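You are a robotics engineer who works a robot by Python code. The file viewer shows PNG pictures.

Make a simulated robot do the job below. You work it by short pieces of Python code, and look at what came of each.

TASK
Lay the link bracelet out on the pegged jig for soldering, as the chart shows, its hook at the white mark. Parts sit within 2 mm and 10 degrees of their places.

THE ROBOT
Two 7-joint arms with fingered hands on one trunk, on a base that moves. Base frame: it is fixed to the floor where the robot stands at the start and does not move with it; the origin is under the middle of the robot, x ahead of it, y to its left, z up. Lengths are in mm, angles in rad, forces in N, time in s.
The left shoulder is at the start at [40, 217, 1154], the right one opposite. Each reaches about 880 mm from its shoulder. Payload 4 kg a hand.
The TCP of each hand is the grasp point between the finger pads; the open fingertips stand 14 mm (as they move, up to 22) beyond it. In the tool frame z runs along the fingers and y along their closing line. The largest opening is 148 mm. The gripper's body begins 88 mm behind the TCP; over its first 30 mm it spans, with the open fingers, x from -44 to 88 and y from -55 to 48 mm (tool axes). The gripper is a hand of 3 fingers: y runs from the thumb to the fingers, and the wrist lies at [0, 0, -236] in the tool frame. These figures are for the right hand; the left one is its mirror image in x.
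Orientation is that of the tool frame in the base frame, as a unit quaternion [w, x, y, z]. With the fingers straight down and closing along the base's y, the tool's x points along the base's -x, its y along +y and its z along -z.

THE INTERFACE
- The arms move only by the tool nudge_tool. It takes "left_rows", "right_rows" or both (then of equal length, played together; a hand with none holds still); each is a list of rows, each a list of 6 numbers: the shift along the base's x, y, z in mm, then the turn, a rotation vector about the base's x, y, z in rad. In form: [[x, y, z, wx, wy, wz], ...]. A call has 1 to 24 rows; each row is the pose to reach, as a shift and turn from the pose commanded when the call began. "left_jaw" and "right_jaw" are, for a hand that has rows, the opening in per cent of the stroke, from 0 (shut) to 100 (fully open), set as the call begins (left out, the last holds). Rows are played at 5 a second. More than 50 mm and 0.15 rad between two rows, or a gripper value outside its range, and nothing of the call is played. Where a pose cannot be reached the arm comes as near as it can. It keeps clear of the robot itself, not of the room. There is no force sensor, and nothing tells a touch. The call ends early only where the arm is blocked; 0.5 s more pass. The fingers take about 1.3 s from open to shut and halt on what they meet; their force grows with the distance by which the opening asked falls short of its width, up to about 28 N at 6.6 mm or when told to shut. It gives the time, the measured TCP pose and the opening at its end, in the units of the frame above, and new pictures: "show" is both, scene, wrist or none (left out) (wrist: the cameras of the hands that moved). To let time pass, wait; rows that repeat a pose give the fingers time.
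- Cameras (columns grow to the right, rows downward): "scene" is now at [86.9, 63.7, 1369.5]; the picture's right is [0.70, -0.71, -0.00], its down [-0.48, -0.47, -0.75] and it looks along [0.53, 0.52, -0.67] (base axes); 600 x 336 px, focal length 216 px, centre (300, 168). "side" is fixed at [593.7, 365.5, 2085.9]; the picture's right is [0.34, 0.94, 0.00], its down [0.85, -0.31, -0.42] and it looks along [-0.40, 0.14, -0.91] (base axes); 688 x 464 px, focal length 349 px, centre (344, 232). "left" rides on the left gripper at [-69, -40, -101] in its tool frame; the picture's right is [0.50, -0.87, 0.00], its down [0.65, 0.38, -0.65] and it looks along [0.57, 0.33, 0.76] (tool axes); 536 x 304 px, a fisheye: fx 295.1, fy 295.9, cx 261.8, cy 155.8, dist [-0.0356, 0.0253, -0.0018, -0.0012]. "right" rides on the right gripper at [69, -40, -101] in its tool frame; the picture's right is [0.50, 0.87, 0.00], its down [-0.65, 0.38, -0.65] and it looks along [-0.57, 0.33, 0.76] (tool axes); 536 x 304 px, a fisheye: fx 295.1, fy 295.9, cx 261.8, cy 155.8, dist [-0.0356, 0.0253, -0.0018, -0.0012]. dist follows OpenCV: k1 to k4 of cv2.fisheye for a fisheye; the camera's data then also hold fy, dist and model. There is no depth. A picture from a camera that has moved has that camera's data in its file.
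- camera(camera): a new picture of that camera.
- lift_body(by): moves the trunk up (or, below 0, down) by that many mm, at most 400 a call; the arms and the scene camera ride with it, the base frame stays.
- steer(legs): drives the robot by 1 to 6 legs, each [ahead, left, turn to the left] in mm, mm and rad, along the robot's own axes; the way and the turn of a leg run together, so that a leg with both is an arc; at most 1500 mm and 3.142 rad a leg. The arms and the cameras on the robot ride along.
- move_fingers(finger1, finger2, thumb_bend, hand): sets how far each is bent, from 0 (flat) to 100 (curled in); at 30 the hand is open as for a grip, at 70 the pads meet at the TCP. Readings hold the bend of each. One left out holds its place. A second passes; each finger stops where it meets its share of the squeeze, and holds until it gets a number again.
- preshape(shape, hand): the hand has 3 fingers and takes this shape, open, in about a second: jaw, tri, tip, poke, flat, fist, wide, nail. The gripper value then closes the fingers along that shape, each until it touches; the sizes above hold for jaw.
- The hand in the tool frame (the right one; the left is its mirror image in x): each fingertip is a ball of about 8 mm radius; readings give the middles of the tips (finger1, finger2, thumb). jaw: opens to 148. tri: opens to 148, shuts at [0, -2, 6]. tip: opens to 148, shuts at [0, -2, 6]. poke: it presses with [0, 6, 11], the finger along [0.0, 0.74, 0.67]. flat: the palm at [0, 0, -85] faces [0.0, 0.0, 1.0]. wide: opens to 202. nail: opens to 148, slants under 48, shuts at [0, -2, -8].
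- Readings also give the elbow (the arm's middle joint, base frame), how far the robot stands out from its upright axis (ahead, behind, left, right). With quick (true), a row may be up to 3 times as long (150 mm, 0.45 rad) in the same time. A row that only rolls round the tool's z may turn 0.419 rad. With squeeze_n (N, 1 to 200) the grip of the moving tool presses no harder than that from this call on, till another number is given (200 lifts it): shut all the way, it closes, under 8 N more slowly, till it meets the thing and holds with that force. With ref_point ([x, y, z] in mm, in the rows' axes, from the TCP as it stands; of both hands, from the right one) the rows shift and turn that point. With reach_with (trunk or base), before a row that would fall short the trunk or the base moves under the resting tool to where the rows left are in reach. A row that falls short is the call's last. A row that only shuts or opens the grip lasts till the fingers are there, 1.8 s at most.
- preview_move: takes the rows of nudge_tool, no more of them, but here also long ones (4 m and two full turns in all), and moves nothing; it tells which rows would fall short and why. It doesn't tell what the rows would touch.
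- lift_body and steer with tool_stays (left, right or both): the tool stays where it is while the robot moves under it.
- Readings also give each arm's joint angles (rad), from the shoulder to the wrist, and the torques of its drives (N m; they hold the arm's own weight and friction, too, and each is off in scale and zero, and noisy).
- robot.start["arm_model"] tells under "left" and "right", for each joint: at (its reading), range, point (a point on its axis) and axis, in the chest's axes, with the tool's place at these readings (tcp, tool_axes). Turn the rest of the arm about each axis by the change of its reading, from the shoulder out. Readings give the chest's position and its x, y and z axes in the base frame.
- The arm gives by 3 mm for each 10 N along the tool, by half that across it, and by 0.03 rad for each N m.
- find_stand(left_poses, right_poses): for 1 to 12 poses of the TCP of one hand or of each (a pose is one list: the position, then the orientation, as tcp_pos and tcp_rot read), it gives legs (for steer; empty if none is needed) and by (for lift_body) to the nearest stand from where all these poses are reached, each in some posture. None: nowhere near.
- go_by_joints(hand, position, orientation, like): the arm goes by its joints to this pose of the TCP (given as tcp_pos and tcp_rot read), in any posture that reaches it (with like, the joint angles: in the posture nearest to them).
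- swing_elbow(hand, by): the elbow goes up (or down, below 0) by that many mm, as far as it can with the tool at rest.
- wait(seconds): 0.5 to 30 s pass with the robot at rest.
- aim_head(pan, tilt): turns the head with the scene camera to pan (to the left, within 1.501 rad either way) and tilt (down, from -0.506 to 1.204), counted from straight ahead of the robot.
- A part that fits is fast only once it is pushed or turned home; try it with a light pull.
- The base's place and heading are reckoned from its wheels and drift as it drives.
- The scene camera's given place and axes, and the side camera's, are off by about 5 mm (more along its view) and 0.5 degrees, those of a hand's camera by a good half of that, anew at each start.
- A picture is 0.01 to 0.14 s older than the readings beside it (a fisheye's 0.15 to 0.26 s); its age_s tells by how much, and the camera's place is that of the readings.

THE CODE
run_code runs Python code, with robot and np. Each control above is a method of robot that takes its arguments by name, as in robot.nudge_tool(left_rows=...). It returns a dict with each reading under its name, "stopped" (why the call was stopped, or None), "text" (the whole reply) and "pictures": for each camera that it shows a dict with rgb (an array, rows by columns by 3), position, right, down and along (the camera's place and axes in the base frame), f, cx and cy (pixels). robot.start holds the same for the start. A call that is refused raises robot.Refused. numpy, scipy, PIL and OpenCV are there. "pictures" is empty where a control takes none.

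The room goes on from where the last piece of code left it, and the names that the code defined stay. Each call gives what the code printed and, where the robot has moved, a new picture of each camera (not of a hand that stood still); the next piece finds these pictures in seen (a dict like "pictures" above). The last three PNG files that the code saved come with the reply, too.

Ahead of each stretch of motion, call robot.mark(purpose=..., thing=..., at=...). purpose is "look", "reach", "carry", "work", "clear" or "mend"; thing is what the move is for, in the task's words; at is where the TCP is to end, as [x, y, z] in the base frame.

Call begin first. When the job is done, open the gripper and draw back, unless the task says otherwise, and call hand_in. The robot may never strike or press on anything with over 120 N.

Request:
begin()

```text
The code runs in /workdir/runs/start0.
time: 0.0
left_tcp_pos: [371.7, 514.9, 1038.0]
left_tcp_rot: [0.0, -0.001, 1.0, -0.001]
left_finger_gap: 147.9
left_shape: jaw
left_bend: [30.0, 30.0, 30.0]
left_fingertips: [[-71.0, 41.4, 5.5], [70.8, 41.2, 5.8], [0.3, -81.4, 5.8]]
left_joint angles: [-0.466, 1.756, 0.7, 1.777, -2.128, 2.182, -2.007]
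left_joint torques: [7.06, 13.32, 5.09, -2.48, 0.15, 0.07, 0.07]
left_elbow: [96.6, 573.2, 1219.8]
right_tcp_pos: [382.3, 37.4, 1123.1]
right_tcp_rot: [-0.001, 0.001, 1.0, -0.001]
right_finger_gap: 148.2
right_shape: jaw
right_bend: [30.0, 30.0, 30.0]
right_fingertips: [[70.9, 41.0, 5.4], [-71.1, 40.6, 6.8], [-0.2, -81.8, 6.0]]
right_joint angles: [1.95, 0.138, -1.353, 1.73, -1.923, 2.194, 2.473]
right_joint torques: [15.93, 1.78, 5.52, -2.4, -0.12, -0.03, 0.0]
right_elbow: [373.4, -239.9, 1297.7]
trunk travel left (down, up): [-325.0, 181.0]
robot x, y, heading: [3.7, 2.0, -0.0]
stands out: [465.0, 276.0, 641.0, 292.0]
chest position: [4.5, 1.3, 1153.9]
chest axes: [[1.0, 0.0, -0.0037], [0.0, 1.0, -0.0023], [0.0037, 0.0023, 1.0]]
head pan, tilt: [0.775, 0.724]
at 0 s; pictures: scene, right, left, side
```

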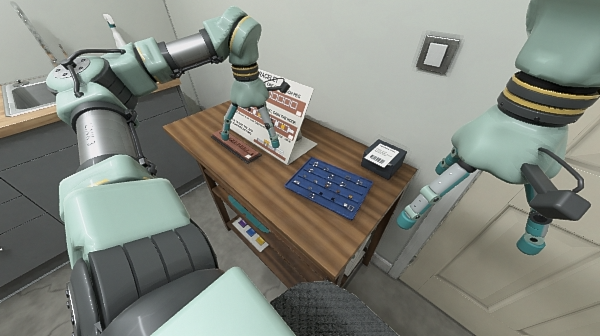

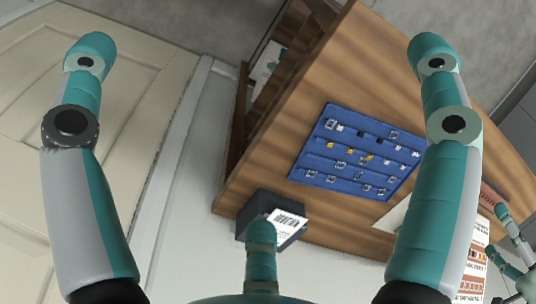

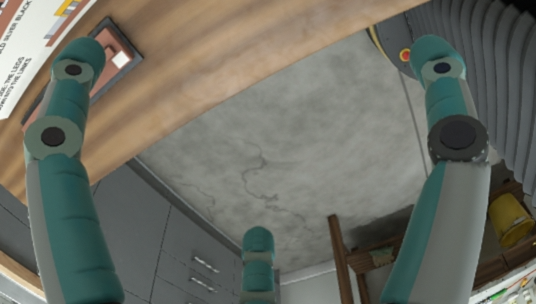

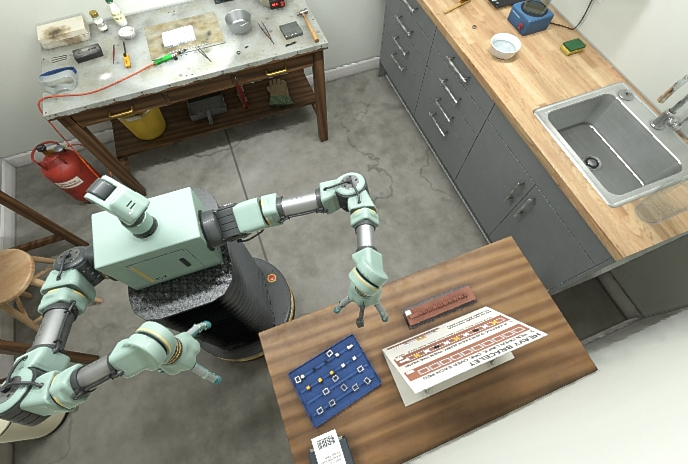

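```python
from PIL import Image
import cv2
print(robot.start.keys())
for k,v in robot.start['pictures'].items():
    print(k, {a:(b if a!='rgb' else b.shape) for a,b in v.items()})
print(robot.start['arm_model'])
def crop(pic, box, s, name):
    im = Image.fromarray(pic['rgb']).crop(box)
    im = im.resize((int(im.width*s), int(im.height*s)), Image.BICUBIC)
    im.save(name)
P = robot.start['pictures']
crop(P['side'], (270,260,570,460), 5, 'a.png')
crop(P['scene'], (190,50,420,230), 6, 'b.png')
crop(P['right'], (270,80,536,304), 5, 'c.png')
```

```text
dict_keys(['stopped', 'text', 'time', 'left_tcp_pos', 'left_tcp_rot', 'left_finger_gap', 'left_shape', 'left_bend', 'left_fingertips', 'left_joint angles', 'left_joint torques', 'left_elbow', 'right_tcp_pos', 'right_tcp_rot', 'right_finger_gap', 'right_shape', 'right_bend', 'right_fingertips', 'right_joint angles', 'right_joint torques', 'right_elbow', 'trunk travel left (down, up)', 'robot x, y, heading', 'stands out', 'chest position', 'chest axes', 'head pan, tilt', 'pictures', 'arm_model'])
scene {'position': array([  86.9,   63.7, 1369.5]), 'right': array([ 0.6997, -0.7144, -0.0009]), 'down': array([-0.4765, -0.4658, -0.7456]), 'along': array([ 0.5323,  0.5222, -0.6664]), 'f': 215.8, 'cx': 300.0, 'cy': 168.0, 'age_s': 0.028, 'rgb': (336, 600, 3)}
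right {'position': array([ 312.8,   -2.3, 1223.4]), 'right': array([-0.4989,  0.8666,  0.0012]), 'down': array([0.6574, 0.3775, 0.6521]), 'along': array([ 0.5648,  0.3262, -0.7581]), 'f': 295.1, 'cx': 261.8, 'cy': 155.8, 'fy': 295.9, 'dist': array([-0.0356,  0.0253, -0.0018, -0.0012]), 'model': 'fisheye', 'age_s': 0.183, 'rgb': (304, 536, 3)}
left {'position': array([ 439.1,  475.5, 1139.1]), 'right': array([-0.4982, -0.867 ,  0.0019]), 'down': array([-0.6552,  0.3779,  0.6542]), 'along': array([-0.568 ,  0.3247, -0.7562]), 'f': 295.1, 'cx': 261.8, 'cy': 155.8, 'fy': 295.9, 'dist': array([-0.0356,  0.0253, -0.0018, -0.0012]), 'model': 'fisheye', 'age_s': 0.162, 'rgb': (304, 536, 3)}
side {'position': array([ 593.7,  365.5, 2085.9]), 'right': array([0.3382, 0.9411, 0.    ]), 'down': array([ 0.8537, -0.3068, -0.4208]), 'along': array([-0.396 ,  0.1423, -0.9072]), 'f': 348.9, 'cx': 344.0, 'cy': 232.0, 'age_s': 0.044, 'rgb': (464, 688, 3)}
{'left': {'at': [-0.46653, 1.75615, 0.6997, 1.77692, -2.12721, 2.18253, -2.00661], 'range': [[-1.15192, 2.96706], [-0.40143, 2.56563], [-2.56563, 2.56563], [0.03491, 2.51327], [-2.86234, 2.86234], [-2.86234, 2.86234], [-3.00197, 3.00197]], 'point': [[35.8, 143.8, 1.3], [35.8, 213.9, 1.4], [44.8, 321.6, 19.8], [94.9, 569.2, 69.2], [185.9, 569.1, 92.0], [361.6, 509.1, 127.1], [361.9, 509.3, 72.1]], 'axis': [[0.0, -1.0, -0.0023], [0.8948, 0.001, -0.4465], [-0.0822, -0.9825, -0.1671], [0.2405, 0.1431, -0.96], [-0.9298, 0.3177, -0.1856], [-0.3703, 0.7827, 0.5003], [-0.0067, -0.0033, 1.0]], 'slides': [False, False, False, False, False, False, False], 'tcp': [363.1, 509.9, -108.6], 'tool_axes': [[-1.0, -0.0018, -0.0067], [-0.0019, 1.0, 0.0033], [0.0067, 0.0033, -1.0]]}, 'right': {'at': [1.94988, 0.13806, -1.3528, 1.72927, -1.9237, 2.19423, 2.47226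], 'range': [[-1.15192, 2.96706], [-0.40143, 2.56563], [-2.56563, 2.56563], [0.03491, 2.51327], [-2.86234, 2.86234], [-2.86234, 2.86234], [-3.00197, 3.00197]], 'point': [[35.8, -149.1, 0.6], [35.8, -219.2, 0.5], [136.5, -234.4, 41.0], [372.7, -240.7, 143.1], [391.1, -153.4, 172.2], [371.9, 31.0, 208.4], [372.2, 31.2, 153.4]], 'axis': [[0.0, -1.0, -0.0023], [0.3735, 0.0021, -0.9276], [0.9188, -0.1384, 0.3696], [-0.3922, -0.2163, 0.8941], [-0.1018, 0.9762, 0.1915], [-0.6764, 0.5401, -0.5008], [0.0046, 0.0046, -1.0]], 'slides': [False, False, False, False, False, False, False], 'tcp': [373.0, 32.0, -27.2], 'tool_axes': [[-1.0, 0.0009, -0.0046], [0.0009, 1.0, 0.0046], [0.0046, 0.0046, -1.0]]}}
at 0 s; pictures: a.png, b.png, c.png
```

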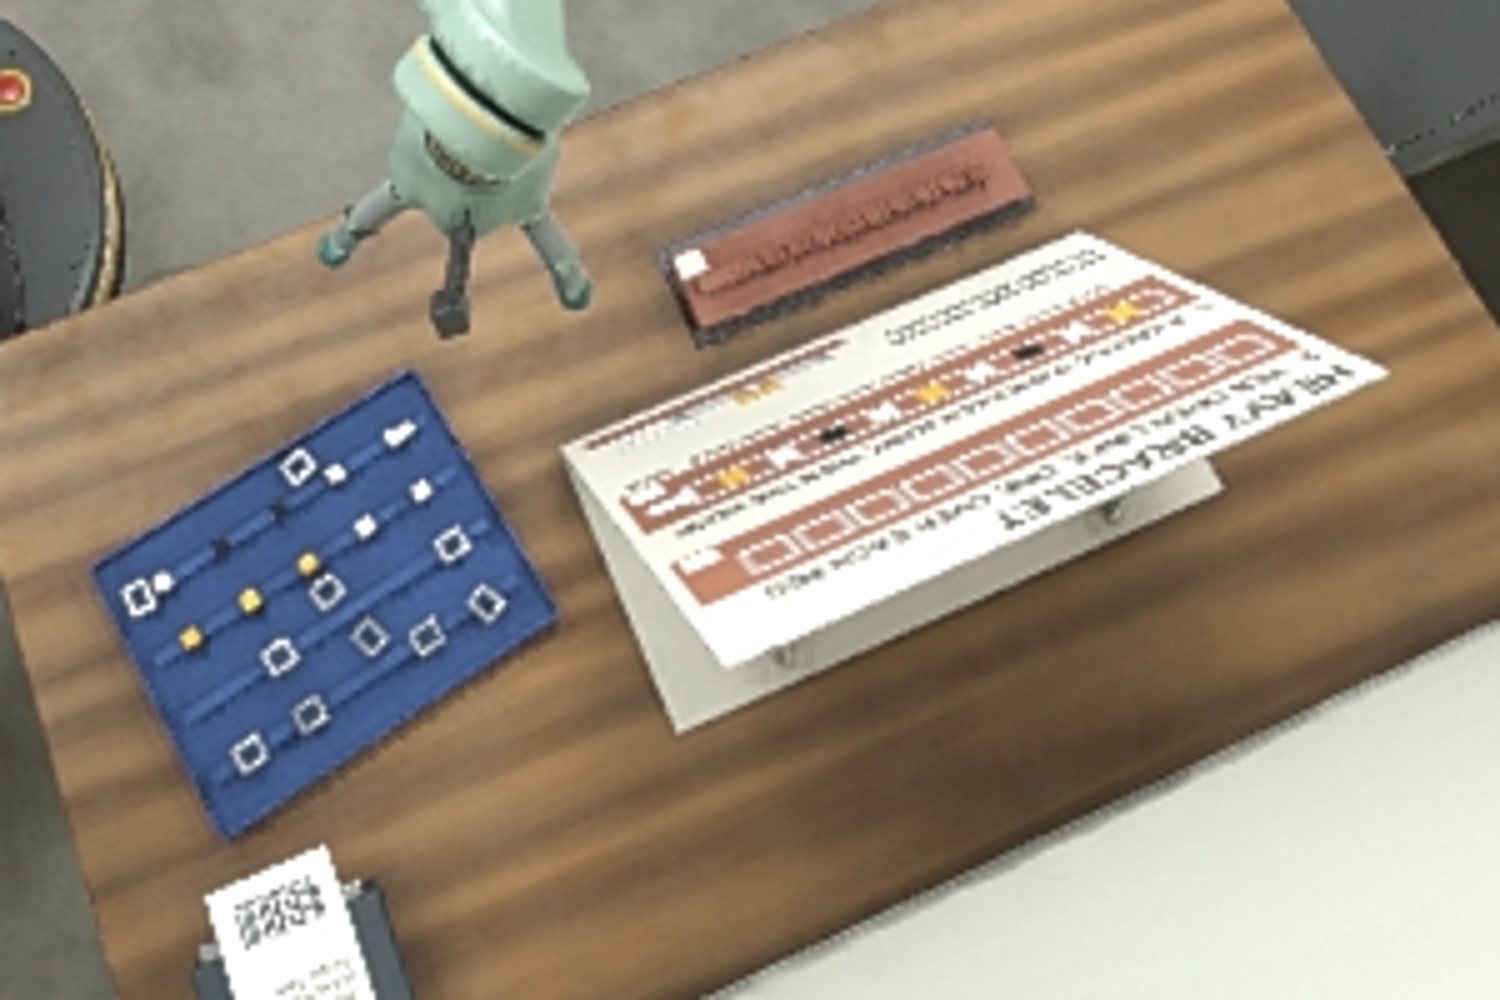

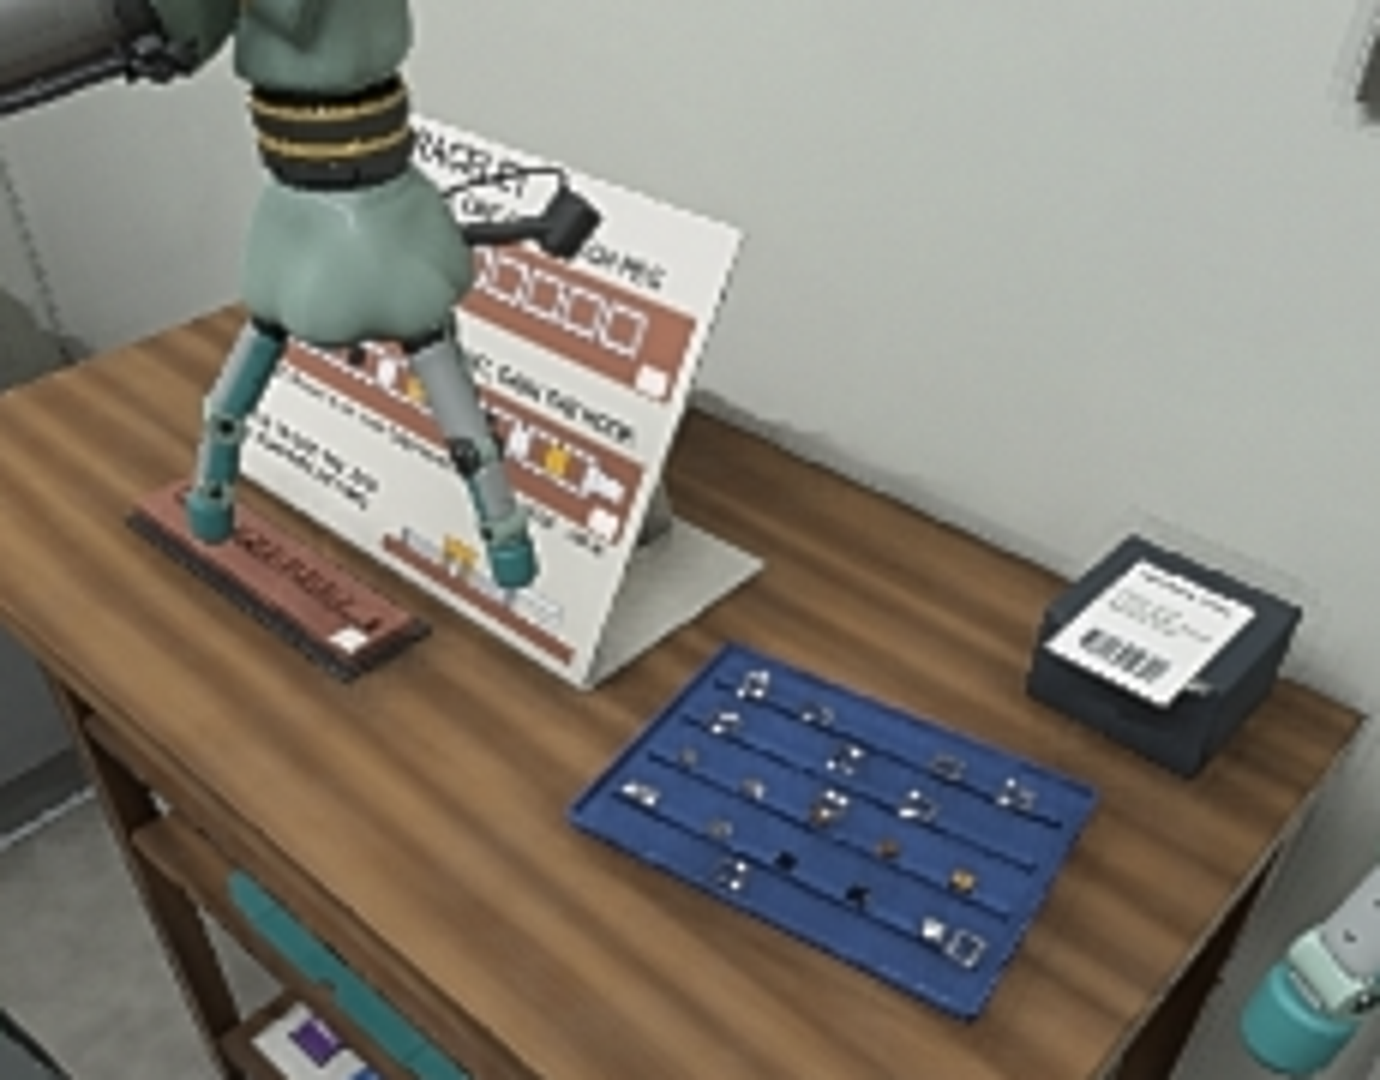

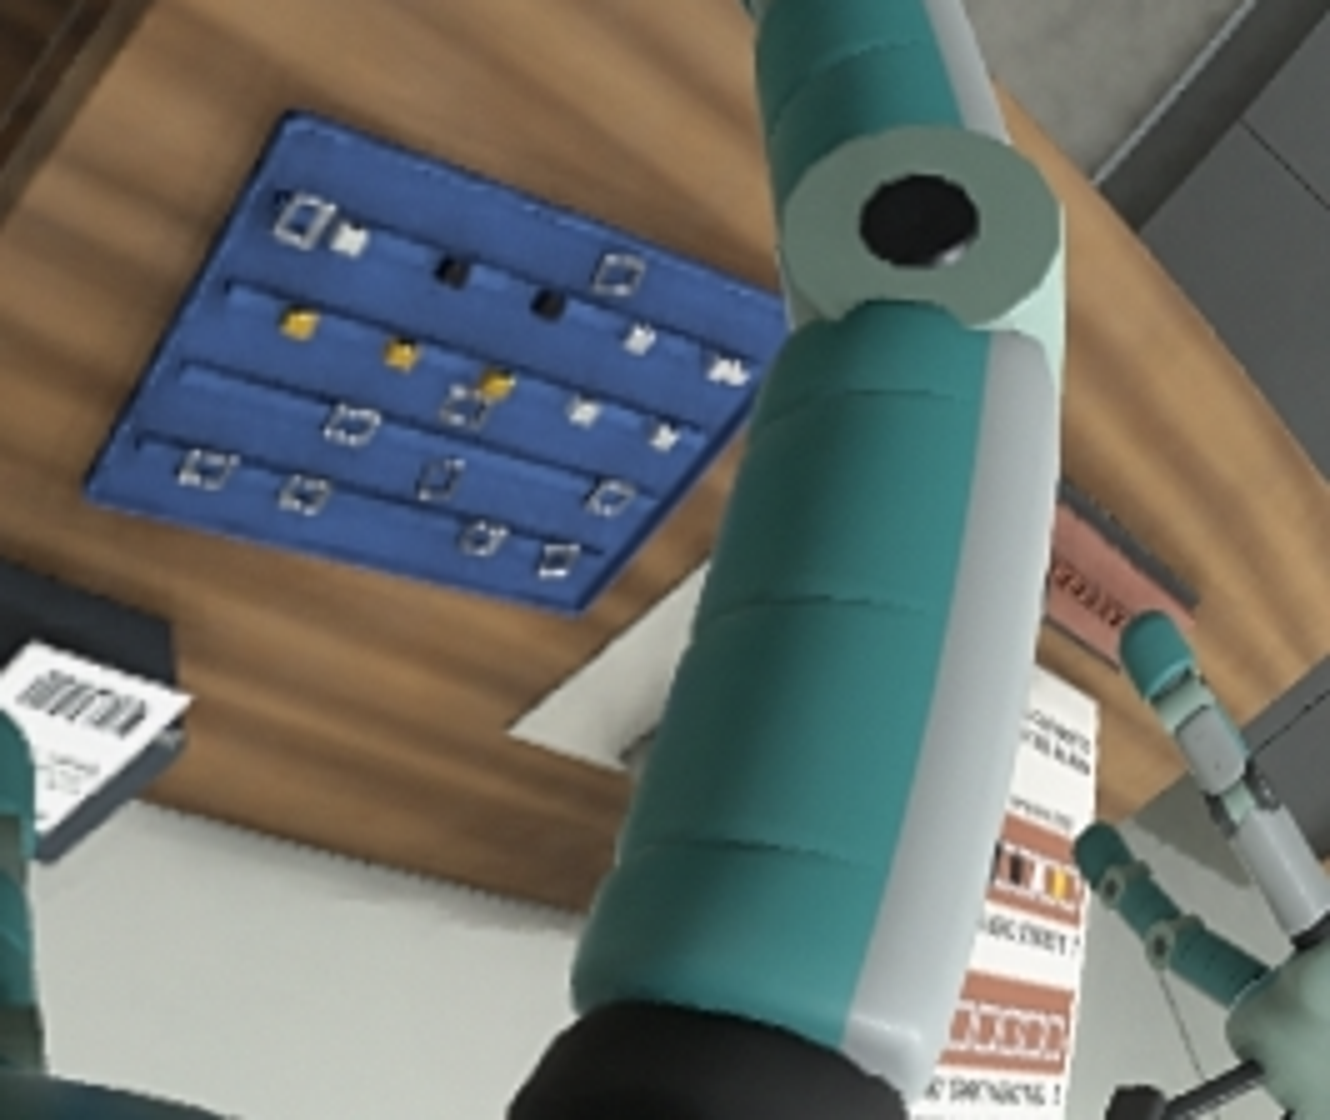

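```python
from scipy.spatial.transform import Rotation as Rot
def ray(pic,u,v):
    if pic.get('model')=='fisheye':
        K=np.array([[pic['f'],0,pic['cx']],[0,pic['fy'],pic['cy']],[0,0,1.]])
        xy=cv2.fisheye.undistortPoints(np.array([[[u,v]]],float),K,np.array(pic['dist'],float))[0,0]
    else:
        xy=np.array([(u-pic['cx'])/pic['f'],(v-pic['cy'])/pic['f']])
    d=xy[0]*np.array(pic['right'])+xy[1]*np.array(pic['down'])+np.array(pic['along'])
    return np.array(pic['position'],float), d/np.linalg.norm(d)
def proj(pic,X):
    X=np.atleast_2d(X).astype(float)-pic['position']
    x=X@pic['right']; y=X@pic['down']; z=X@pic['along']
    if pic.get('model')=='fisheye':
        r=np.hypot(x,y); th=np.arctan2(r,z); k=pic['dist']
        td=th*(1+k[0]*th**2+k[1]*th**4+k[2]*th**6+k[3]*th**8)
        s=td/np.maximum(r,1e-9)
        return np.stack([pic['f']*x*s+pic['cx'],pic['fy']*y*s+pic['cy']],1)
    return np.stack([pic['f']*x/z+pic['cx'],pic['f']*y/z+pic['cy']],1)
def onz(pic,u,v,z):
    o,d=ray(pic,u,v); return o+d*(z-o[2])/d[2]
def tri(obs):
    A=np.zeros((3,3));b=np.zeros(3);R=[]
    for pic,u,v in obs:
        o,d=ray(pic,u,v); M=np.eye(3)-np.outer(d,d); A+=M;b+=M@o;R.append((o,M))
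    X=np.linalg.solve(A,b)
    return X,[round(float(np.linalg.norm(M@(X-o))),1) for o,M in R]
sd=lambda x,y:(P['side'],270+x/5-.5,260+y/5-.5)
sc=lambda x,y:(P['scene'],190+x/6-.5,50+y/6-.5)
rt=lambda x,y:(P['right'],270+x/5-.5,80+y/5-.5)
np.set_printoptions(precision=2,suppress=True,linewidth=160)
print('tray NR',tri([sd(92,572),sc(975,1018),rt(290,112)]))
print('tray FR',tri([sd(228,840),sc(1098,795),rt(85,492)]))
print('tray FL',tri([sd(558,618),sc(730,645),rt(580,612)]))
print('tray NL',tri([sd(412,370),sc(570,812)]))
print('white',tri([sd(690,263),sc(348,639)]))
print('jig corner',tri([sd(697,345),sc(430,630)]))
print('jig corner',tri([sd(990,120),sc(128,518)]))
print('chart bot R',tri([sd(562,447),sc(587,688)]))
print('chart top R',tri([sd(727,667),sc(742,232)]))
print('chart base',tri([sd(678,735),sc(765,565),rt(510,735)]))
print('gold',tri([sd(190,638),sc(962,880),rt(298,323)]))
print('hook',tri([sd(400,433),sc(640,795),rt(728,370)]))
for z in (840,850,860): print(onz(*sd(1080,232),z), onz(*sd(0,345),z), onz(*sd(690,0),z))
```

```text
tray NR (array([469.19, 212.43, 816.53]), [5.4, 8.2, 6.1])
tray FR (array([651.79, 250.38, 814.17]), [5.1, 9.0, 7.5])
tray FL (array([601.74, 497.87, 817.45]), [5.8, 10.1, 7.3])
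tray NL (array([420.12, 459.39, 830.88]), [4.3, 4.3])
white (array([418.37, 670.21, 840.97]), [4.6, 4.6])
jig corner (array([471.13, 654.57, 827.34]), [4.5, 4.5])
jig corner (array([395.75, 926.04, 827.7 ]), [3.4, 3.4])
chart bot R (array([504.01, 537.76, 826.12]), [2.5, 2.5])
chart top R (array([ 651.24,  545.64, 1077.27]), [5.3, 5.3])
chart base (array([693.38, 545.77, 812.42]), [6.0, 10.3, 7.3])
gold (array([531.67, 263.85, 826.81]), [5.4, 9.8, 6.6])
hook (array([457.4 , 437.83, 823.78]), [4.0, 9.2, 6.2])
[496.14 939.46 840.  ] [311.2  190.82 840.  ] [239.74 748.93 840.  ]
[496.92 934.86 850.  ] [313.46 192.23 850.  ] [242.58 745.85 850.  ]
[497.7  930.25 860.  ] [315.73 193.63 860.  ] [245.42 742.77 860.  ]
at 0 s; pictures: none, as the robot has not moved
```

```python
src=np.float32([[270+1388/5,260+373/5],[270+727/5,260+667/5],[270+562/5,260+447/5],[270+1080/5,260+232/5]])-.5
dst=np.float32([[0,0],[1400,0],[1400,1000],[0,1000]])
H=cv2.getPerspectiveTransform(src,dst)
Image.fromarray(cv2.warpPerspective(P['side']['rgb'],H,(1400,1000),flags=cv2.INTER_LANCZOS4)).save('a.png')
crop(P['left'], (0,0,180,150), 7, 'b.png')
crop(P['side'], (0,130,688,464), 2.2, 'c.png')
```

```text
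at 0 s; pictures: a.png, b.png, c.png
```

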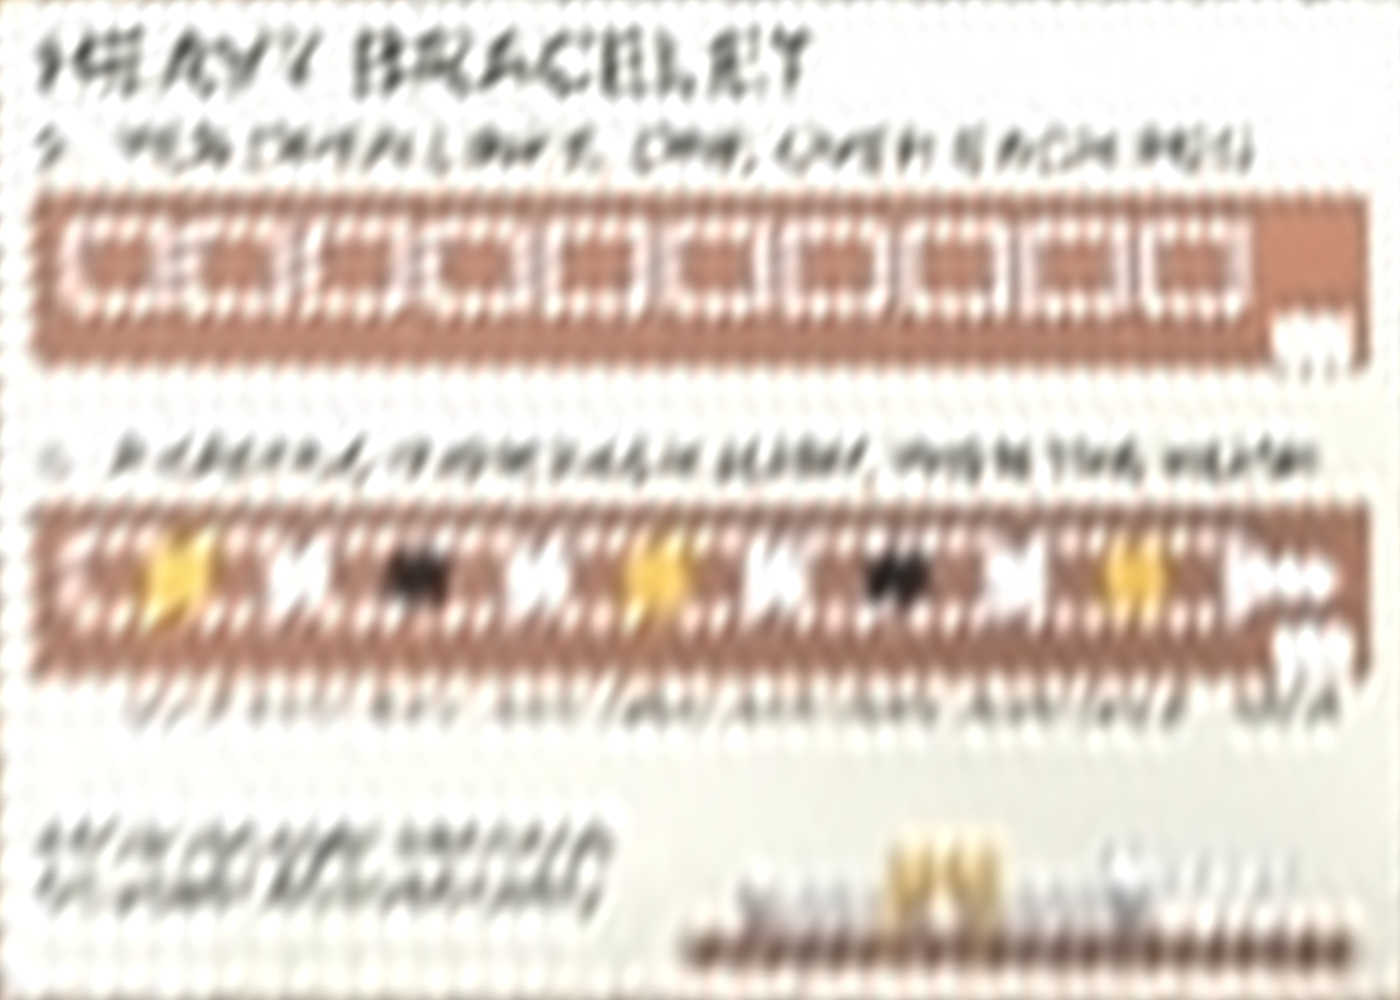

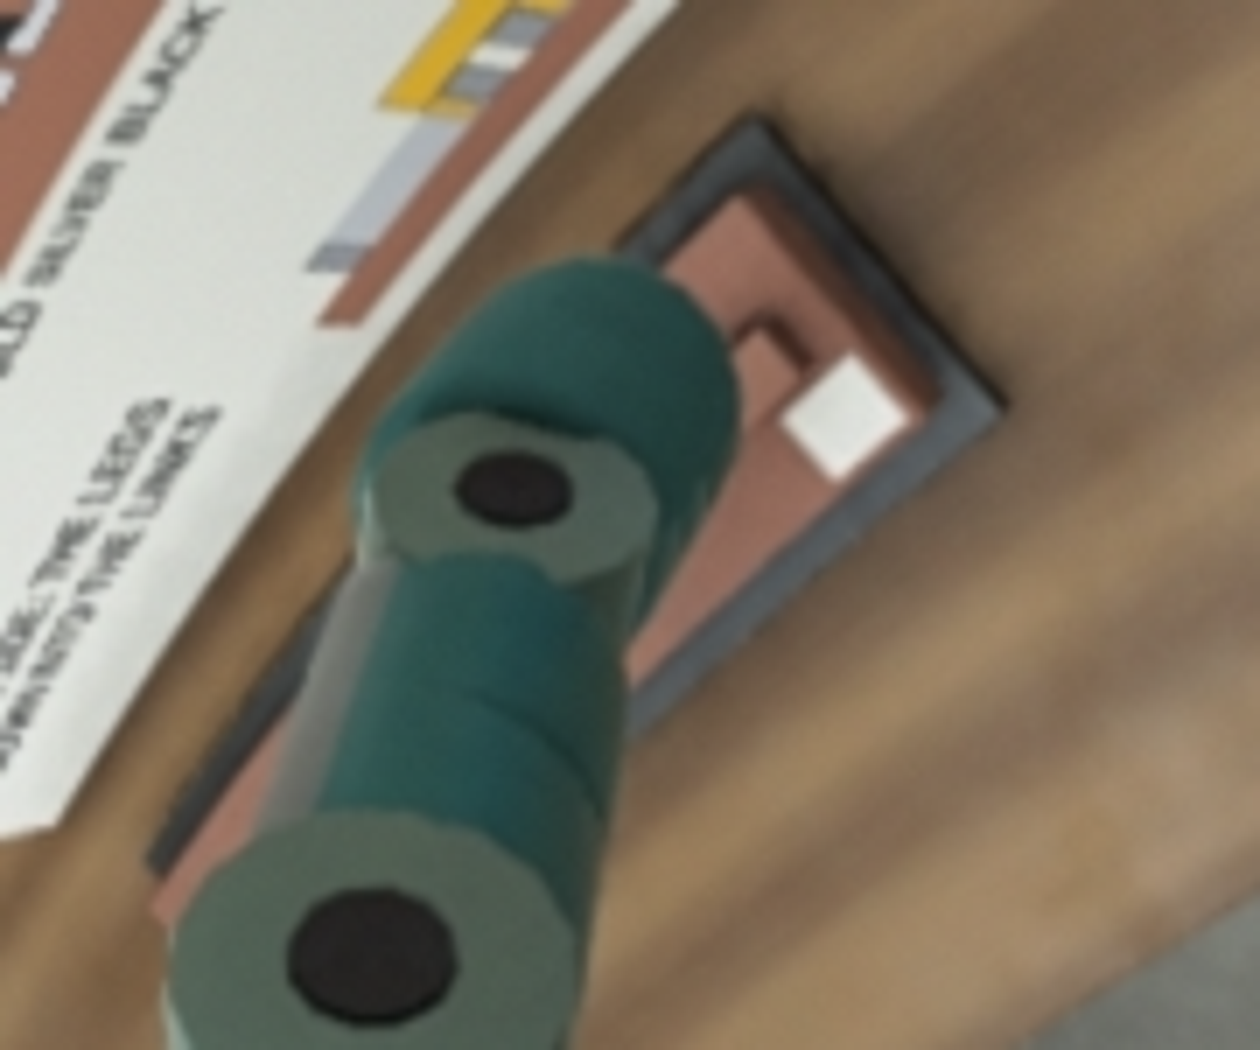

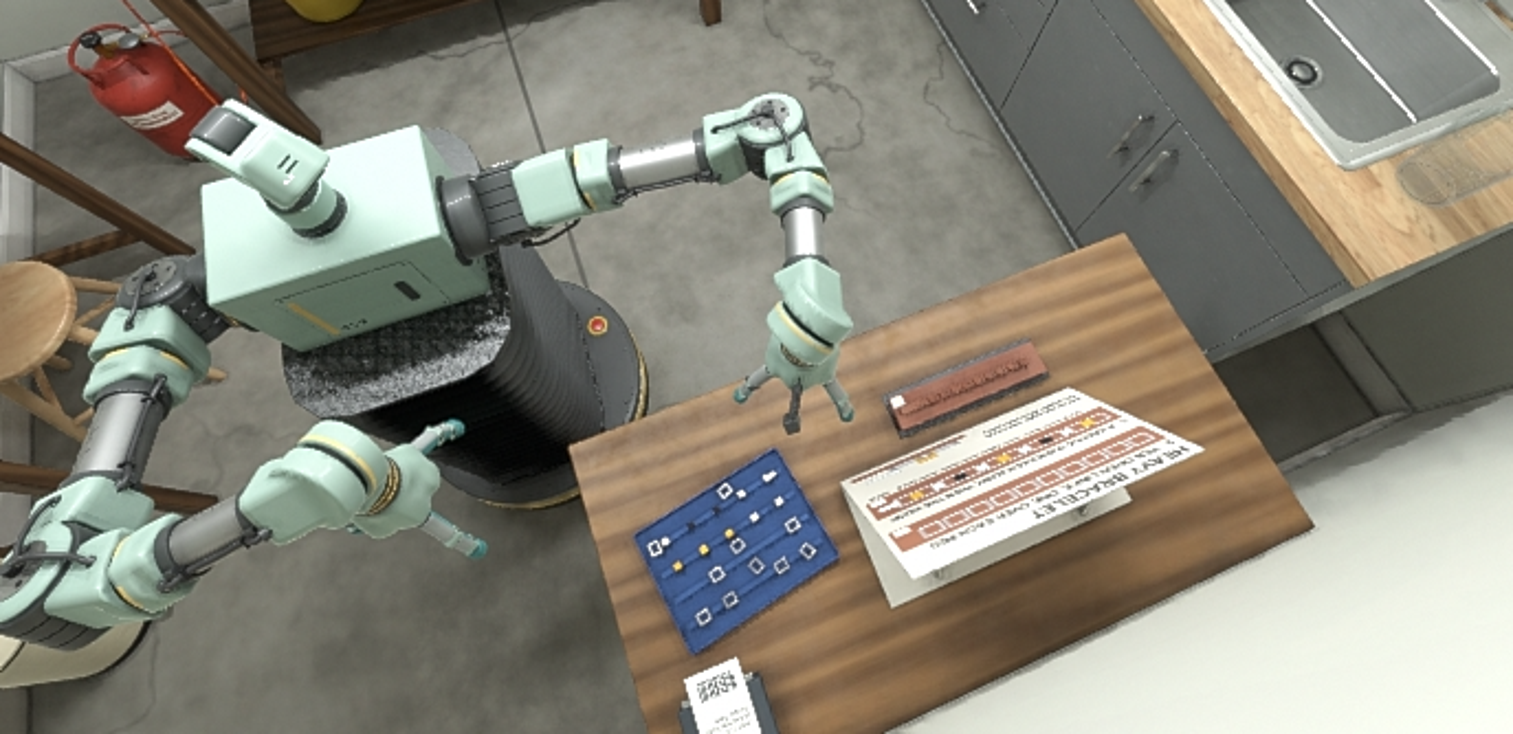

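```python
from scipy.optimize import least_squares
AM=robot.start['arm_model']
def fk(side,q):
    m=AM[side]; R=np.eye(3); t=np.zeros(3); pts=[]
    for i in range(7):
        a=np.array(m['axis'][i]);a=a/np.linalg.norm(a); p=np.array(m['point'][i])
        pts.append(R@p+t)
        Ri=Rot.from_rotvec(a*(q[i]-m['at'][i])).as_matrix()
        t=R@(p-Ri@p)+t; R=R@Ri
    return R@np.array(m['tcp'])+t, R@np.array(m['tool_axes']).T, pts
def Rdown(yaw):  # yaw = direction of the tool's y in the base
    y=np.array([np.cos(yaw),np.sin(yaw),0]);z=np.array([0,0,-1.]);return np.stack([np.cross(y,z),y,z],1)
def ik(side,p,R,q0):
    lo,hi=np.array(AM[side]['range']).T
    def f(q):
        pp,RR,_=fk(side,q)
        return np.r_[pp-p,300*Rot.from_matrix(RR@R.T).as_rotvec(),1.0*(q-q0)]
    s=least_squares(f,np.clip(q0,lo+.06,hi-.06),bounds=(lo+.05,hi-.05))
    return s.x,np.linalg.norm(s.fun[:6])
for z in (815,820,825):
    print(z,onz(P['side'],570/2.2,130+446/2.2,z),onz(P['side'],1125/2.2,130+234/2.2,z),onz(P['side'],1313/2.2,130+527/2.2,z))
print('cabinet', onz(P['side'],1355/2.2,130+283/2.2,900),onz(P['side'],1140/2.2,130+0/2.2,900), onz(P['side'],1075/2.2,130+243/2.2,0))
targets=[(470,440),(490,250),(630,280),(590,470),(445,670),(430,800),(420,910)]
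for bx,by,h in [(0,330,-.5),(0,400,-.5),(0,400,-.8),(-20,350,-.3)]:
    Rb=Rot.from_euler('z',h).as_matrix(); print('stand',bx,by,h)
    for yaw in (0,np.pi/2):
        q=np.array(AM['left']['at'])
        for t in targets:
            p=Rb.T@(np.array([t[0]-bx,t[1]-by,830-1154.]))
            q,e=ik('left',p,Rb.T@Rdown(yaw),q)
            print('  ',round(yaw,1),t,q,round(e,1))
```

```text
815 [307.27 148.92 815.  ] [ 282.97 1187.12  815.  ] [ 813.53 1198.43  815.  ]
820 [308.39 149.77 820.  ] [ 284.19 1183.89  820.  ] [ 812.67 1195.15  820.  ]
825 [309.52 150.63 825.  ] [ 285.42 1180.66  825.  ] [ 811.8  1191.87  825.  ]
cabinet [ 508.79 1441.54  900.  ] [-127.26 1426.85  900.  ] [  59.12 1559.2     0.  ]
stand 0 330 -0.5
   0 (470, 440) [-1.1   2.15  0.58  2.2  -2.02  1.11 -1.82] 0.0
   0 (490, 250) [-1.1   2.52  0.67  2.02 -1.69  0.9  -1.7 ] 66.2
   0 (630, 280) [-1.1   2.52  0.56  1.65 -1.39  0.88 -2.19] 73.5
   0 (590, 470) [-1.04  2.29  0.35  1.74 -1.48  0.89 -2.35] 0.0
   0 (445, 670) [-0.44  2.22 -0.7   2.16 -1.58  0.33 -2.3 ] 0.0
   0 (430, 800) [ 0.41  2.03 -1.34  1.93 -1.57  0.74 -2.95] 8.1
   0 (420, 910) [ 0.41  2.05 -1.52  1.82 -1.57  0.55 -2.95] 57.4
   1.6 (470, 440) [-1.1   2.15  0.58  2.2  -2.02  1.11 -0.25] 0.0
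   1.6 (490, 250) [-1.1   2.52  0.67  2.02 -1.69  0.9  -0.13] 66.2
   1.6 (630, 280) [-1.1   2.52  0.56  1.65 -1.39  0.88 -0.62] 73.5
   1.6 (590, 470) [-1.04  2.29  0.35  1.74 -1.48  0.89 -0.78] 0.0
   1.6 (445, 670) [-0.44  2.22 -0.7   2.16 -1.58  0.33 -0.73] 0.0
   1.6 (430, 800) [ 0.08  2.08 -1.21  1.89 -1.21  0.53 -1.56] 0.0
   1.6 (420, 910) [ 0.4   2.01 -1.52  1.54 -0.99  0.75 -2.13] 0.0
stand 0 400 -0.5
   0 (470, 440) [-1.1   2.45  0.53  2.13 -1.86  0.9  -1.62] 0.0
   0 (490, 250) [-1.1   2.52  0.75  2.01 -1.67  0.89 -1.69] 115.4
   0 (630, 280) [-1.1   2.52  0.65  1.69 -1.45  0.87 -2.09] 117.7
   0 (590, 470) [-1.1   2.47  0.41  1.69 -1.38  0.85 -2.26] 0.0
   0 (445, 670) [-0.51  2.16 -0.42  2.26 -1.9   0.57 -1.96] 0.0
   0 (430, 800) [-0.12  2.11 -0.98  2.08 -1.49  0.45 -2.65] 0.0
   0 (420, 910) [ 0.42  2.05 -1.43  1.91 -1.57  0.66 -2.95] 25.1
   1.6 (470, 440) [-1.1   2.45  0.53  2.13 -1.86  0.9  -0.05] 0.0
   1.6 (490, 250) [-1.1   2.52  0.75  2.01 -1.67  0.89 -0.12] 115.4
   1.6 (630, 280) [-1.1   2.52  0.65  1.69 -1.45  0.87 -0.52] 117.7
   1.6 (590, 470) [-1.1   2.47  0.41  1.69 -1.38  0.85 -0.69] 0.0
   1.6 (445, 670) [-0.51  2.16 -0.42  2.26 -1.9   0.57 -0.39] 0.0
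   1.6 (430, 800) [-0.12  2.11 -0.98  2.08 -1.49  0.45 -1.08] 0.0
   1.6 (420, 910) [ 0.27  2.06 -1.37  1.8  -1.18  0.62 -1.75] 0.0
stand 0 400 -0.8
   0 (470, 440) [-1.1   1.82  0.65  2.34 -2.21  1.37 -1.71] 0.0
   0 (490, 250) [-1.1   2.52  0.54  1.96 -1.65  0.86 -1.5 ] 14.5
   0 (630, 280) [-1.1   2.52  0.33  1.53 -1.16  0.83 -2.19] 13.1
   0 (590, 470) [-0.76  2.26 -0.14  1.92 -1.35  0.59 -2.13] 0.0
   0 (445, 670) [ 0.01  2.15 -1.25  2.34 -2.15  0.37 -1.75] 0.0
   0 (430, 800) [-0.08  2.17 -1.63  2.08 -2.18 -0.18 -1.67] 0.0
   0 (420, 910) [-0.04  2.06 -1.92  1.74 -2.19 -0.56 -1.55] 0.0
   1.6 (470, 440) [-1.1   1.82  0.65  2.34 -2.21  1.37 -0.14] 0.0
   1.6 (490, 250) [-1.1   2.52  0.54  1.96 -1.65  0.86  0.07] 14.5
   1.6 (630, 280) [-1.1   2.52  0.33  1.53 -1.16  0.83 -0.62] 13.1
   1.6 (590, 470) [-0.76  2.26 -0.14  1.92 -1.35  0.59 -0.56] 0.0
   1.6 (445, 670) [ 0.01  2.15 -1.25  2.34 -2.15  0.37 -0.18] 0.0
   1.6 (430, 800) [-0.08  2.17 -1.63  2.08 -2.18 -0.18 -0.09] 0.0
   1.6 (420, 910) [-0.04  2.06 -1.92  1.74 -2.19 -0.56  0.02] 0.0
stand -20 350 -0.3
   0 (470, 440) [-1.1   2.52  0.57  2.01 -1.7   0.88 -1.93] 20.0
   0 (490, 250) [-1.1   2.52  0.8   2.02 -1.67  0.87 -1.85] 151.4
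   0 (630, 280) [-1.1   2.52  0.73  1.74 -1.5   0.85 -2.19] 169.1
   0 (590, 470) [-1.1   2.52  0.49  1.64 -1.35  0.87 -2.44] 43.7
   0 (445, 670) [-0.74  2.18 -0.04  2.02 -1.63  0.72 -2.41] 0.0
   0 (430, 800) [-0.38  1.99 -0.45  1.83 -1.48  0.81 -2.95] 0.0
   0 (420, 910) [-0.16  1.96 -0.76  1.76 -1.57  0.71 -2.95] 47.8
   1.6 (470, 440) [-1.1   2.52  0.57  2.01 -1.69  0.88 -0.36] 20.0
   1.6 (490, 250) [-1.1   2.52  0.8   2.02 -1.67  0.87 -0.28] 151.4
   1.6 (630, 280) [-1.1   2.52  0.73  1.74 -1.5   0.85 -0.62] 169.1
   1.6 (590, 470) [-1.1   2.52  0.49  1.64 -1.35  0.87 -0.87] 43.7
   1.6 (445, 670) [-0.74  2.18 -0.04  2.02 -1.63  0.72 -0.84] 0.0
   1.6 (430, 800) [-0.41  2.02 -0.45  1.83 -1.43  0.76 -1.39] 0.0
   1.6 (420, 910) [-0.19  1.92 -0.71  1.53 -1.23  0.88 -1.9 ] 0.0
at 0 s; pictures: none, as the robot has not moved
```

```python
def ik2(side,p,R,q0):
    lo,hi=np.array(AM[side]['range']).T; mid=(lo+hi)/2; half=(hi-lo)/2
    def f(q):
        pp,RR,_=fk(side,q)
        return np.r_[pp-p,300*Rot.from_matrix(RR@R.T).as_rotvec(),1.0*(q-q0),3*((q-mid)/half)**5]
    s=least_squares(f,np.clip(q0,lo+.06,hi-.06),bounds=(lo+.05,hi-.05))
    return s.x,np.linalg.norm(s.fun[:6]),fk(side,s.x)[2][3]
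for bx,by,h in [(-10,680,.3),(-10,640,.45),(-10,620,.7)]:
    Rb=Rot.from_euler('z',h).as_matrix(); print('stand',bx,by,h)
    for yaw in (0,np.pi):
        q=np.array(AM['right']['at']); q[6]=2.4 if yaw==0 else 0
        for t in targets:
            p=Rb.T@(np.array([t[0]-bx,t[1]-by,830-1154.]))
            q,e,el=ik2('right',p,Rb.T@Rdown(yaw),q)
            print('  ',round(yaw,1),t,q,round(e,1),Rb@el+[bx,by,1154])
def quat(R):
    x,y,z,w=Rot.from_matrix(R).as_quat(); return [float(w),float(x),float(y),float(z)]
r=robot.find_stand(right_poses=[[t[0],t[1],835]+quat(Rdown(np.pi)) for t in targets]); print(r['text'])
```

```text
stand -10 680 0.3
   0 (470, 440) [ 0.5   1.01 -0.36  1.91 -2.81  2.45  2.95] 49.2 [295.5  227.04 989.88]
   0 (490, 250) [ 0.05  1.25  0.03  1.71 -2.6   2.1   2.85] 0.1 [ 226.35  161.37 1039.69]
   0 (630, 280) [ 1.04  1.06 -0.93  1.08 -2.51  1.95  2.75] 0.0 [ 353.2   242.42 1067.86]
   0 (590, 470) [ 0.94  0.83 -0.77  1.43 -2.81  2.29  2.95] 24.7 [ 379.75  304.51 1018.22]
   0 (445, 670) [ 1.03  0.53 -0.91  1.48 -2.81  2.56  2.95] 142.8 [ 415.32  409.61 1003.78]
   0 (430, 800) [ 1.38 -0.35 -1.14  0.08 -2.81  2.23  2.95] 145.3 [ 359.95  722.95 1105.16]
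   0 (420, 910) [ 1.37 -0.35 -1.05  0.22 -2.81  2.23  2.95] 142.8 [ 360.41  722.44 1105.18]
   3.1 (470, 440) [ 1.41  1.23 -1.68  2.05 -2.23  1.64  0.65] 0.0 [ 329.61  206.2  1126.28]
   3.1 (490, 250) [ 1.32  1.52 -1.59  1.71 -2.08  1.55  0.04] 0.0 [ 241.01  147.99 1140.93]
   3.1 (630, 280) [ 1.43  1.11 -1.66  1.08 -2.01  1.62 -0.21] 0.0 [ 360.29  236.63 1124.43]
   3.1 (590, 470) [ 1.47  0.96 -1.71  1.53 -2.1   1.61  0.4 ] 0.0 [ 394.38  280.38 1127.55]
   3.1 (445, 670) [ 1.51  0.61 -1.79  1.97 -2.2   1.62  1.19] 0.0 [ 444.9   397.78 1128.41]
   3.1 (430, 800) [ 1.53  0.25 -1.82  1.69 -2.1   1.58  1.29] 0.0 [ 451.65  530.23 1134.94]
   3.1 (420, 910) [ 1.51 -0.06 -1.79  1.31 -2.05  1.61  1.2 ] 0.0 [ 419.33  637.55 1127.48]
stand -10 640 0.45
   0 (470, 440) [ 0.21  1.05 -0.03  1.99 -2.81  2.5   2.95] 66.5 [316.29 203.87 980.81]
   0 (490, 250) [-0.43  1.16  0.55  1.87 -2.68  2.19  2.89] 0.1 [ 237.71  137.76 1023.27]
   0 (630, 280) [ 0.63  1.19 -0.49  1.31 -2.6   2.04  2.83] 0.1 [ 361.31  205.01 1050.51]
   0 (590, 470) [ 0.8   0.94 -0.59  1.51 -2.81  2.35  2.95] 42.6 [ 404.86  280.58 1012.18]
   0 (445, 670) [ 1.    0.61 -0.84  1.48 -2.81  2.6   2.95] 161.3 [ 446.57  404.66 1002.06]
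   0 (430, 800) [ 1.39 -0.26 -1.15  0.08 -2.81  2.28  2.95] 154.3 [ 372.62  717.06 1106.91]
   0 (420, 910) [ 1.43 -0.35 -1.06  0.08 -2.81  2.24  2.95] 144.7 [ 351.62  738.37 1122.11]
   3.1 (470, 440) [ 1.36  1.35 -1.66  2.16 -2.26  1.63  0.8 ] 0.0 [ 364.99  189.03 1129.15]
   3.1 (490, 250) [ 1.19  1.7  -1.54  1.87 -2.05  1.45  0.21] 0.0 [ 261.29  121.15 1161.33]
   3.1 (630, 280) [ 1.35  1.33 -1.58  1.31 -2.04  1.6  -0.05] 0.0 [ 371.25  195.02 1128.1 ]
   3.1 (590, 470) [ 1.43  1.12 -1.67  1.67 -2.14  1.63  0.53] 0.0 [ 421.51  255.42 1125.84]
   3.1 (445, 670) [ 1.49  0.69 -1.78  2.02 -2.23  1.64  1.31] 0.0 [ 478.12  399.16 1125.55]
   3.1 (430, 800) [ 1.53  0.32 -1.81  1.71 -2.11  1.59  1.38] 0.0 [ 475.77  533.03 1134.03]
   3.1 (420, 910) [ 1.52  0.01 -1.8   1.3  -2.03  1.6   1.26] 0.0 [ 435.7   638.43 1129.29]
stand -10 620 0.7
   0 (470, 440) [-0.44  0.97  0.69  2.15 -2.81  2.53  2.95] 66.9 [313.87 198.02 972.07]
   0 (490, 250) [-0.89  0.89  1.09  1.98 -2.74  2.27  2.81] 0.1 [ 236.04  146.97 1011.46]
   0 (630, 280) [-0.45  1.23  0.61  1.48 -2.59  2.06  2.87] 0.1 [ 365.33  192.62 1046.75]
   0 (590, 470) [ 0.19  1.11  0.05  1.69 -2.81  2.41  2.95] 50.0 [ 416.19  264.5  1001.23]
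   0 (445, 670) [ 0.62  0.88 -0.4   1.72 -2.81  2.65  2.95] 175.9 [460.53 371.6  974.52]
   0 (430, 800) [ 1.39 -0.06 -1.17  0.08 -2.81  2.36  2.95] 181.8 [ 401.25  744.69 1100.37]
   0 (420, 910) [ 1.44 -0.18 -1.16  0.08 -2.81  2.37  2.95] 159.9 [ 369.64  773.16 1120.95]
   3.1 (470, 440) [ 1.3   1.68 -1.68  2.31 -2.25  1.52  0.92] 0.1 [ 386.27  188.25 1153.11]
   3.1 (490, 250) [ 1.11  2.04 -1.68  1.98 -1.91  1.2   0.3 ] 0.0 [ 281.22  134.78 1211.24]
   3.1 (630, 280) [ 1.07  1.69 -1.46  1.48 -1.88  1.42  0.07] 0.0 [ 385.33  187.67 1164.07]
   3.1 (590, 470) [ 1.19  1.46 -1.45  1.85 -2.16  1.6   0.62] 0.0 [ 441.03  243.01 1131.52]
   3.1 (445, 670) [ 1.41  0.97 -1.7   2.19 -2.31  1.7   1.42] 0.0 [ 515.92  404.3  1114.77]
   3.1 (430, 800) [ 1.51  0.59 -1.79  1.89 -2.18  1.62  1.53] 0.0 [ 517.98  542.56 1129.08]
   3.1 (420, 910) [ 1.53  0.29 -1.8   1.5  -2.06  1.58  1.44] 0.0 [ 482.18  646.16 1133.2 ]
legs: [[0.0, 525.0, 0.0], [0.0, 0.0, 1.047]]
by: 0.0
at 0 s; pictures: scene, side
```

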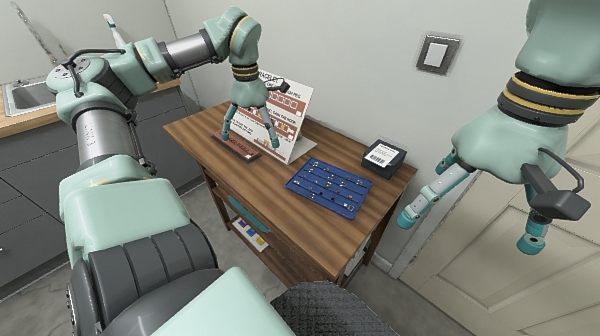

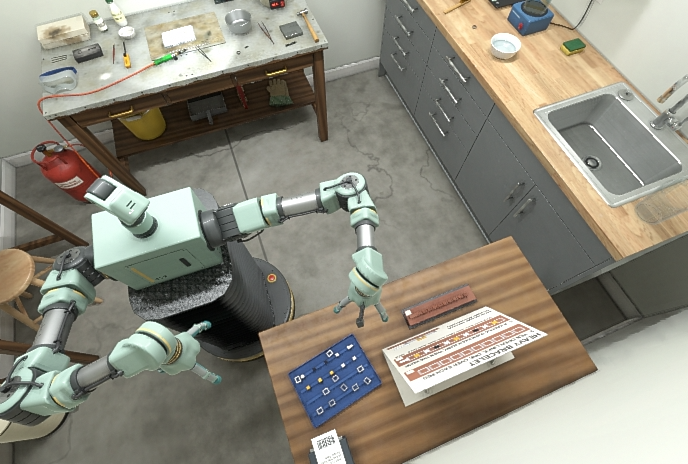

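```python
LOG=[]  # (tag, reading, picture)
robot.mark(purpose="reach", thing="links in the tray (stand before the tray and the jig)", at=[357,487,1123])
r=robot.steer(legs=[[-25,450,0]]); print(r['text'])
pr=robot.camera(camera='right'); print(pr.keys())
LOG.append(('drive1',pr,pr['pictures']['right']))
S1=r['pictures']['scene']
crop(pr['pictures']['right'],(0,0,536,304),3,'a.png')
```

```text
time: 3.8
left_tcp_pos: [338.9, 961.3, 1039.4]
left_tcp_rot: [-0.001, -0.005, 1.0, -0.001]
left_finger_gap: 147.9
left_shape: jaw
left_bend: [30.0, 30.0, 30.0]
left_fingertips: [[-71.0, 41.4, 5.5], [70.8, 41.2, 5.8], [0.3, -81.4, 5.8]]
left_joint angles: [-0.468, 1.758, 0.7, 1.777, -2.126, 2.182, -2.005]
left_joint torques: [6.78, 13.45, 4.98, -2.78, 0.11, 0.06, 0.03]
left_elbow: [67.9, 1014.6, 1222.4]
right_tcp_pos: [352.6, 483.6, 1122.8]
right_tcp_rot: [-0.001, -0.004, 1.0, 0.0]
right_finger_gap: 148.2
right_shape: jaw
right_bend: [30.0, 30.0, 30.0]
right_fingertips: [[70.9, 41.0, 5.4], [-71.1, 40.6, 6.8], [-0.2, -81.8, 6.0]]
right_joint angles: [1.95, 0.138, -1.353, 1.73, -1.923, 2.196, 2.471]
right_joint torques: [15.69, 1.02, 5.57, -2.68, -0.11, -0.02, 0.04]
right_elbow: [354.3, 209.9, 1295.9]
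trunk travel left (down, up): [-325.0, 181.0]
robot x, y, heading: [-25.4, 443.6, 0.013]
stands out: [466.0, 276.0, 641.0, 293.0]
chest position: [-24.5, 447.2, 1153.2]
chest axes: [[1.0, 0.0089, -0.0037], [-0.0089, 1.0, -0.0019], [0.0036, 0.0019, 1.0]]
head pan, tilt: [0.775, 0.724]
dict_keys(['stopped', 'text', 'taken', 'pictures'])
at 4 s; pictures: scene, right, left, side, a.png
```

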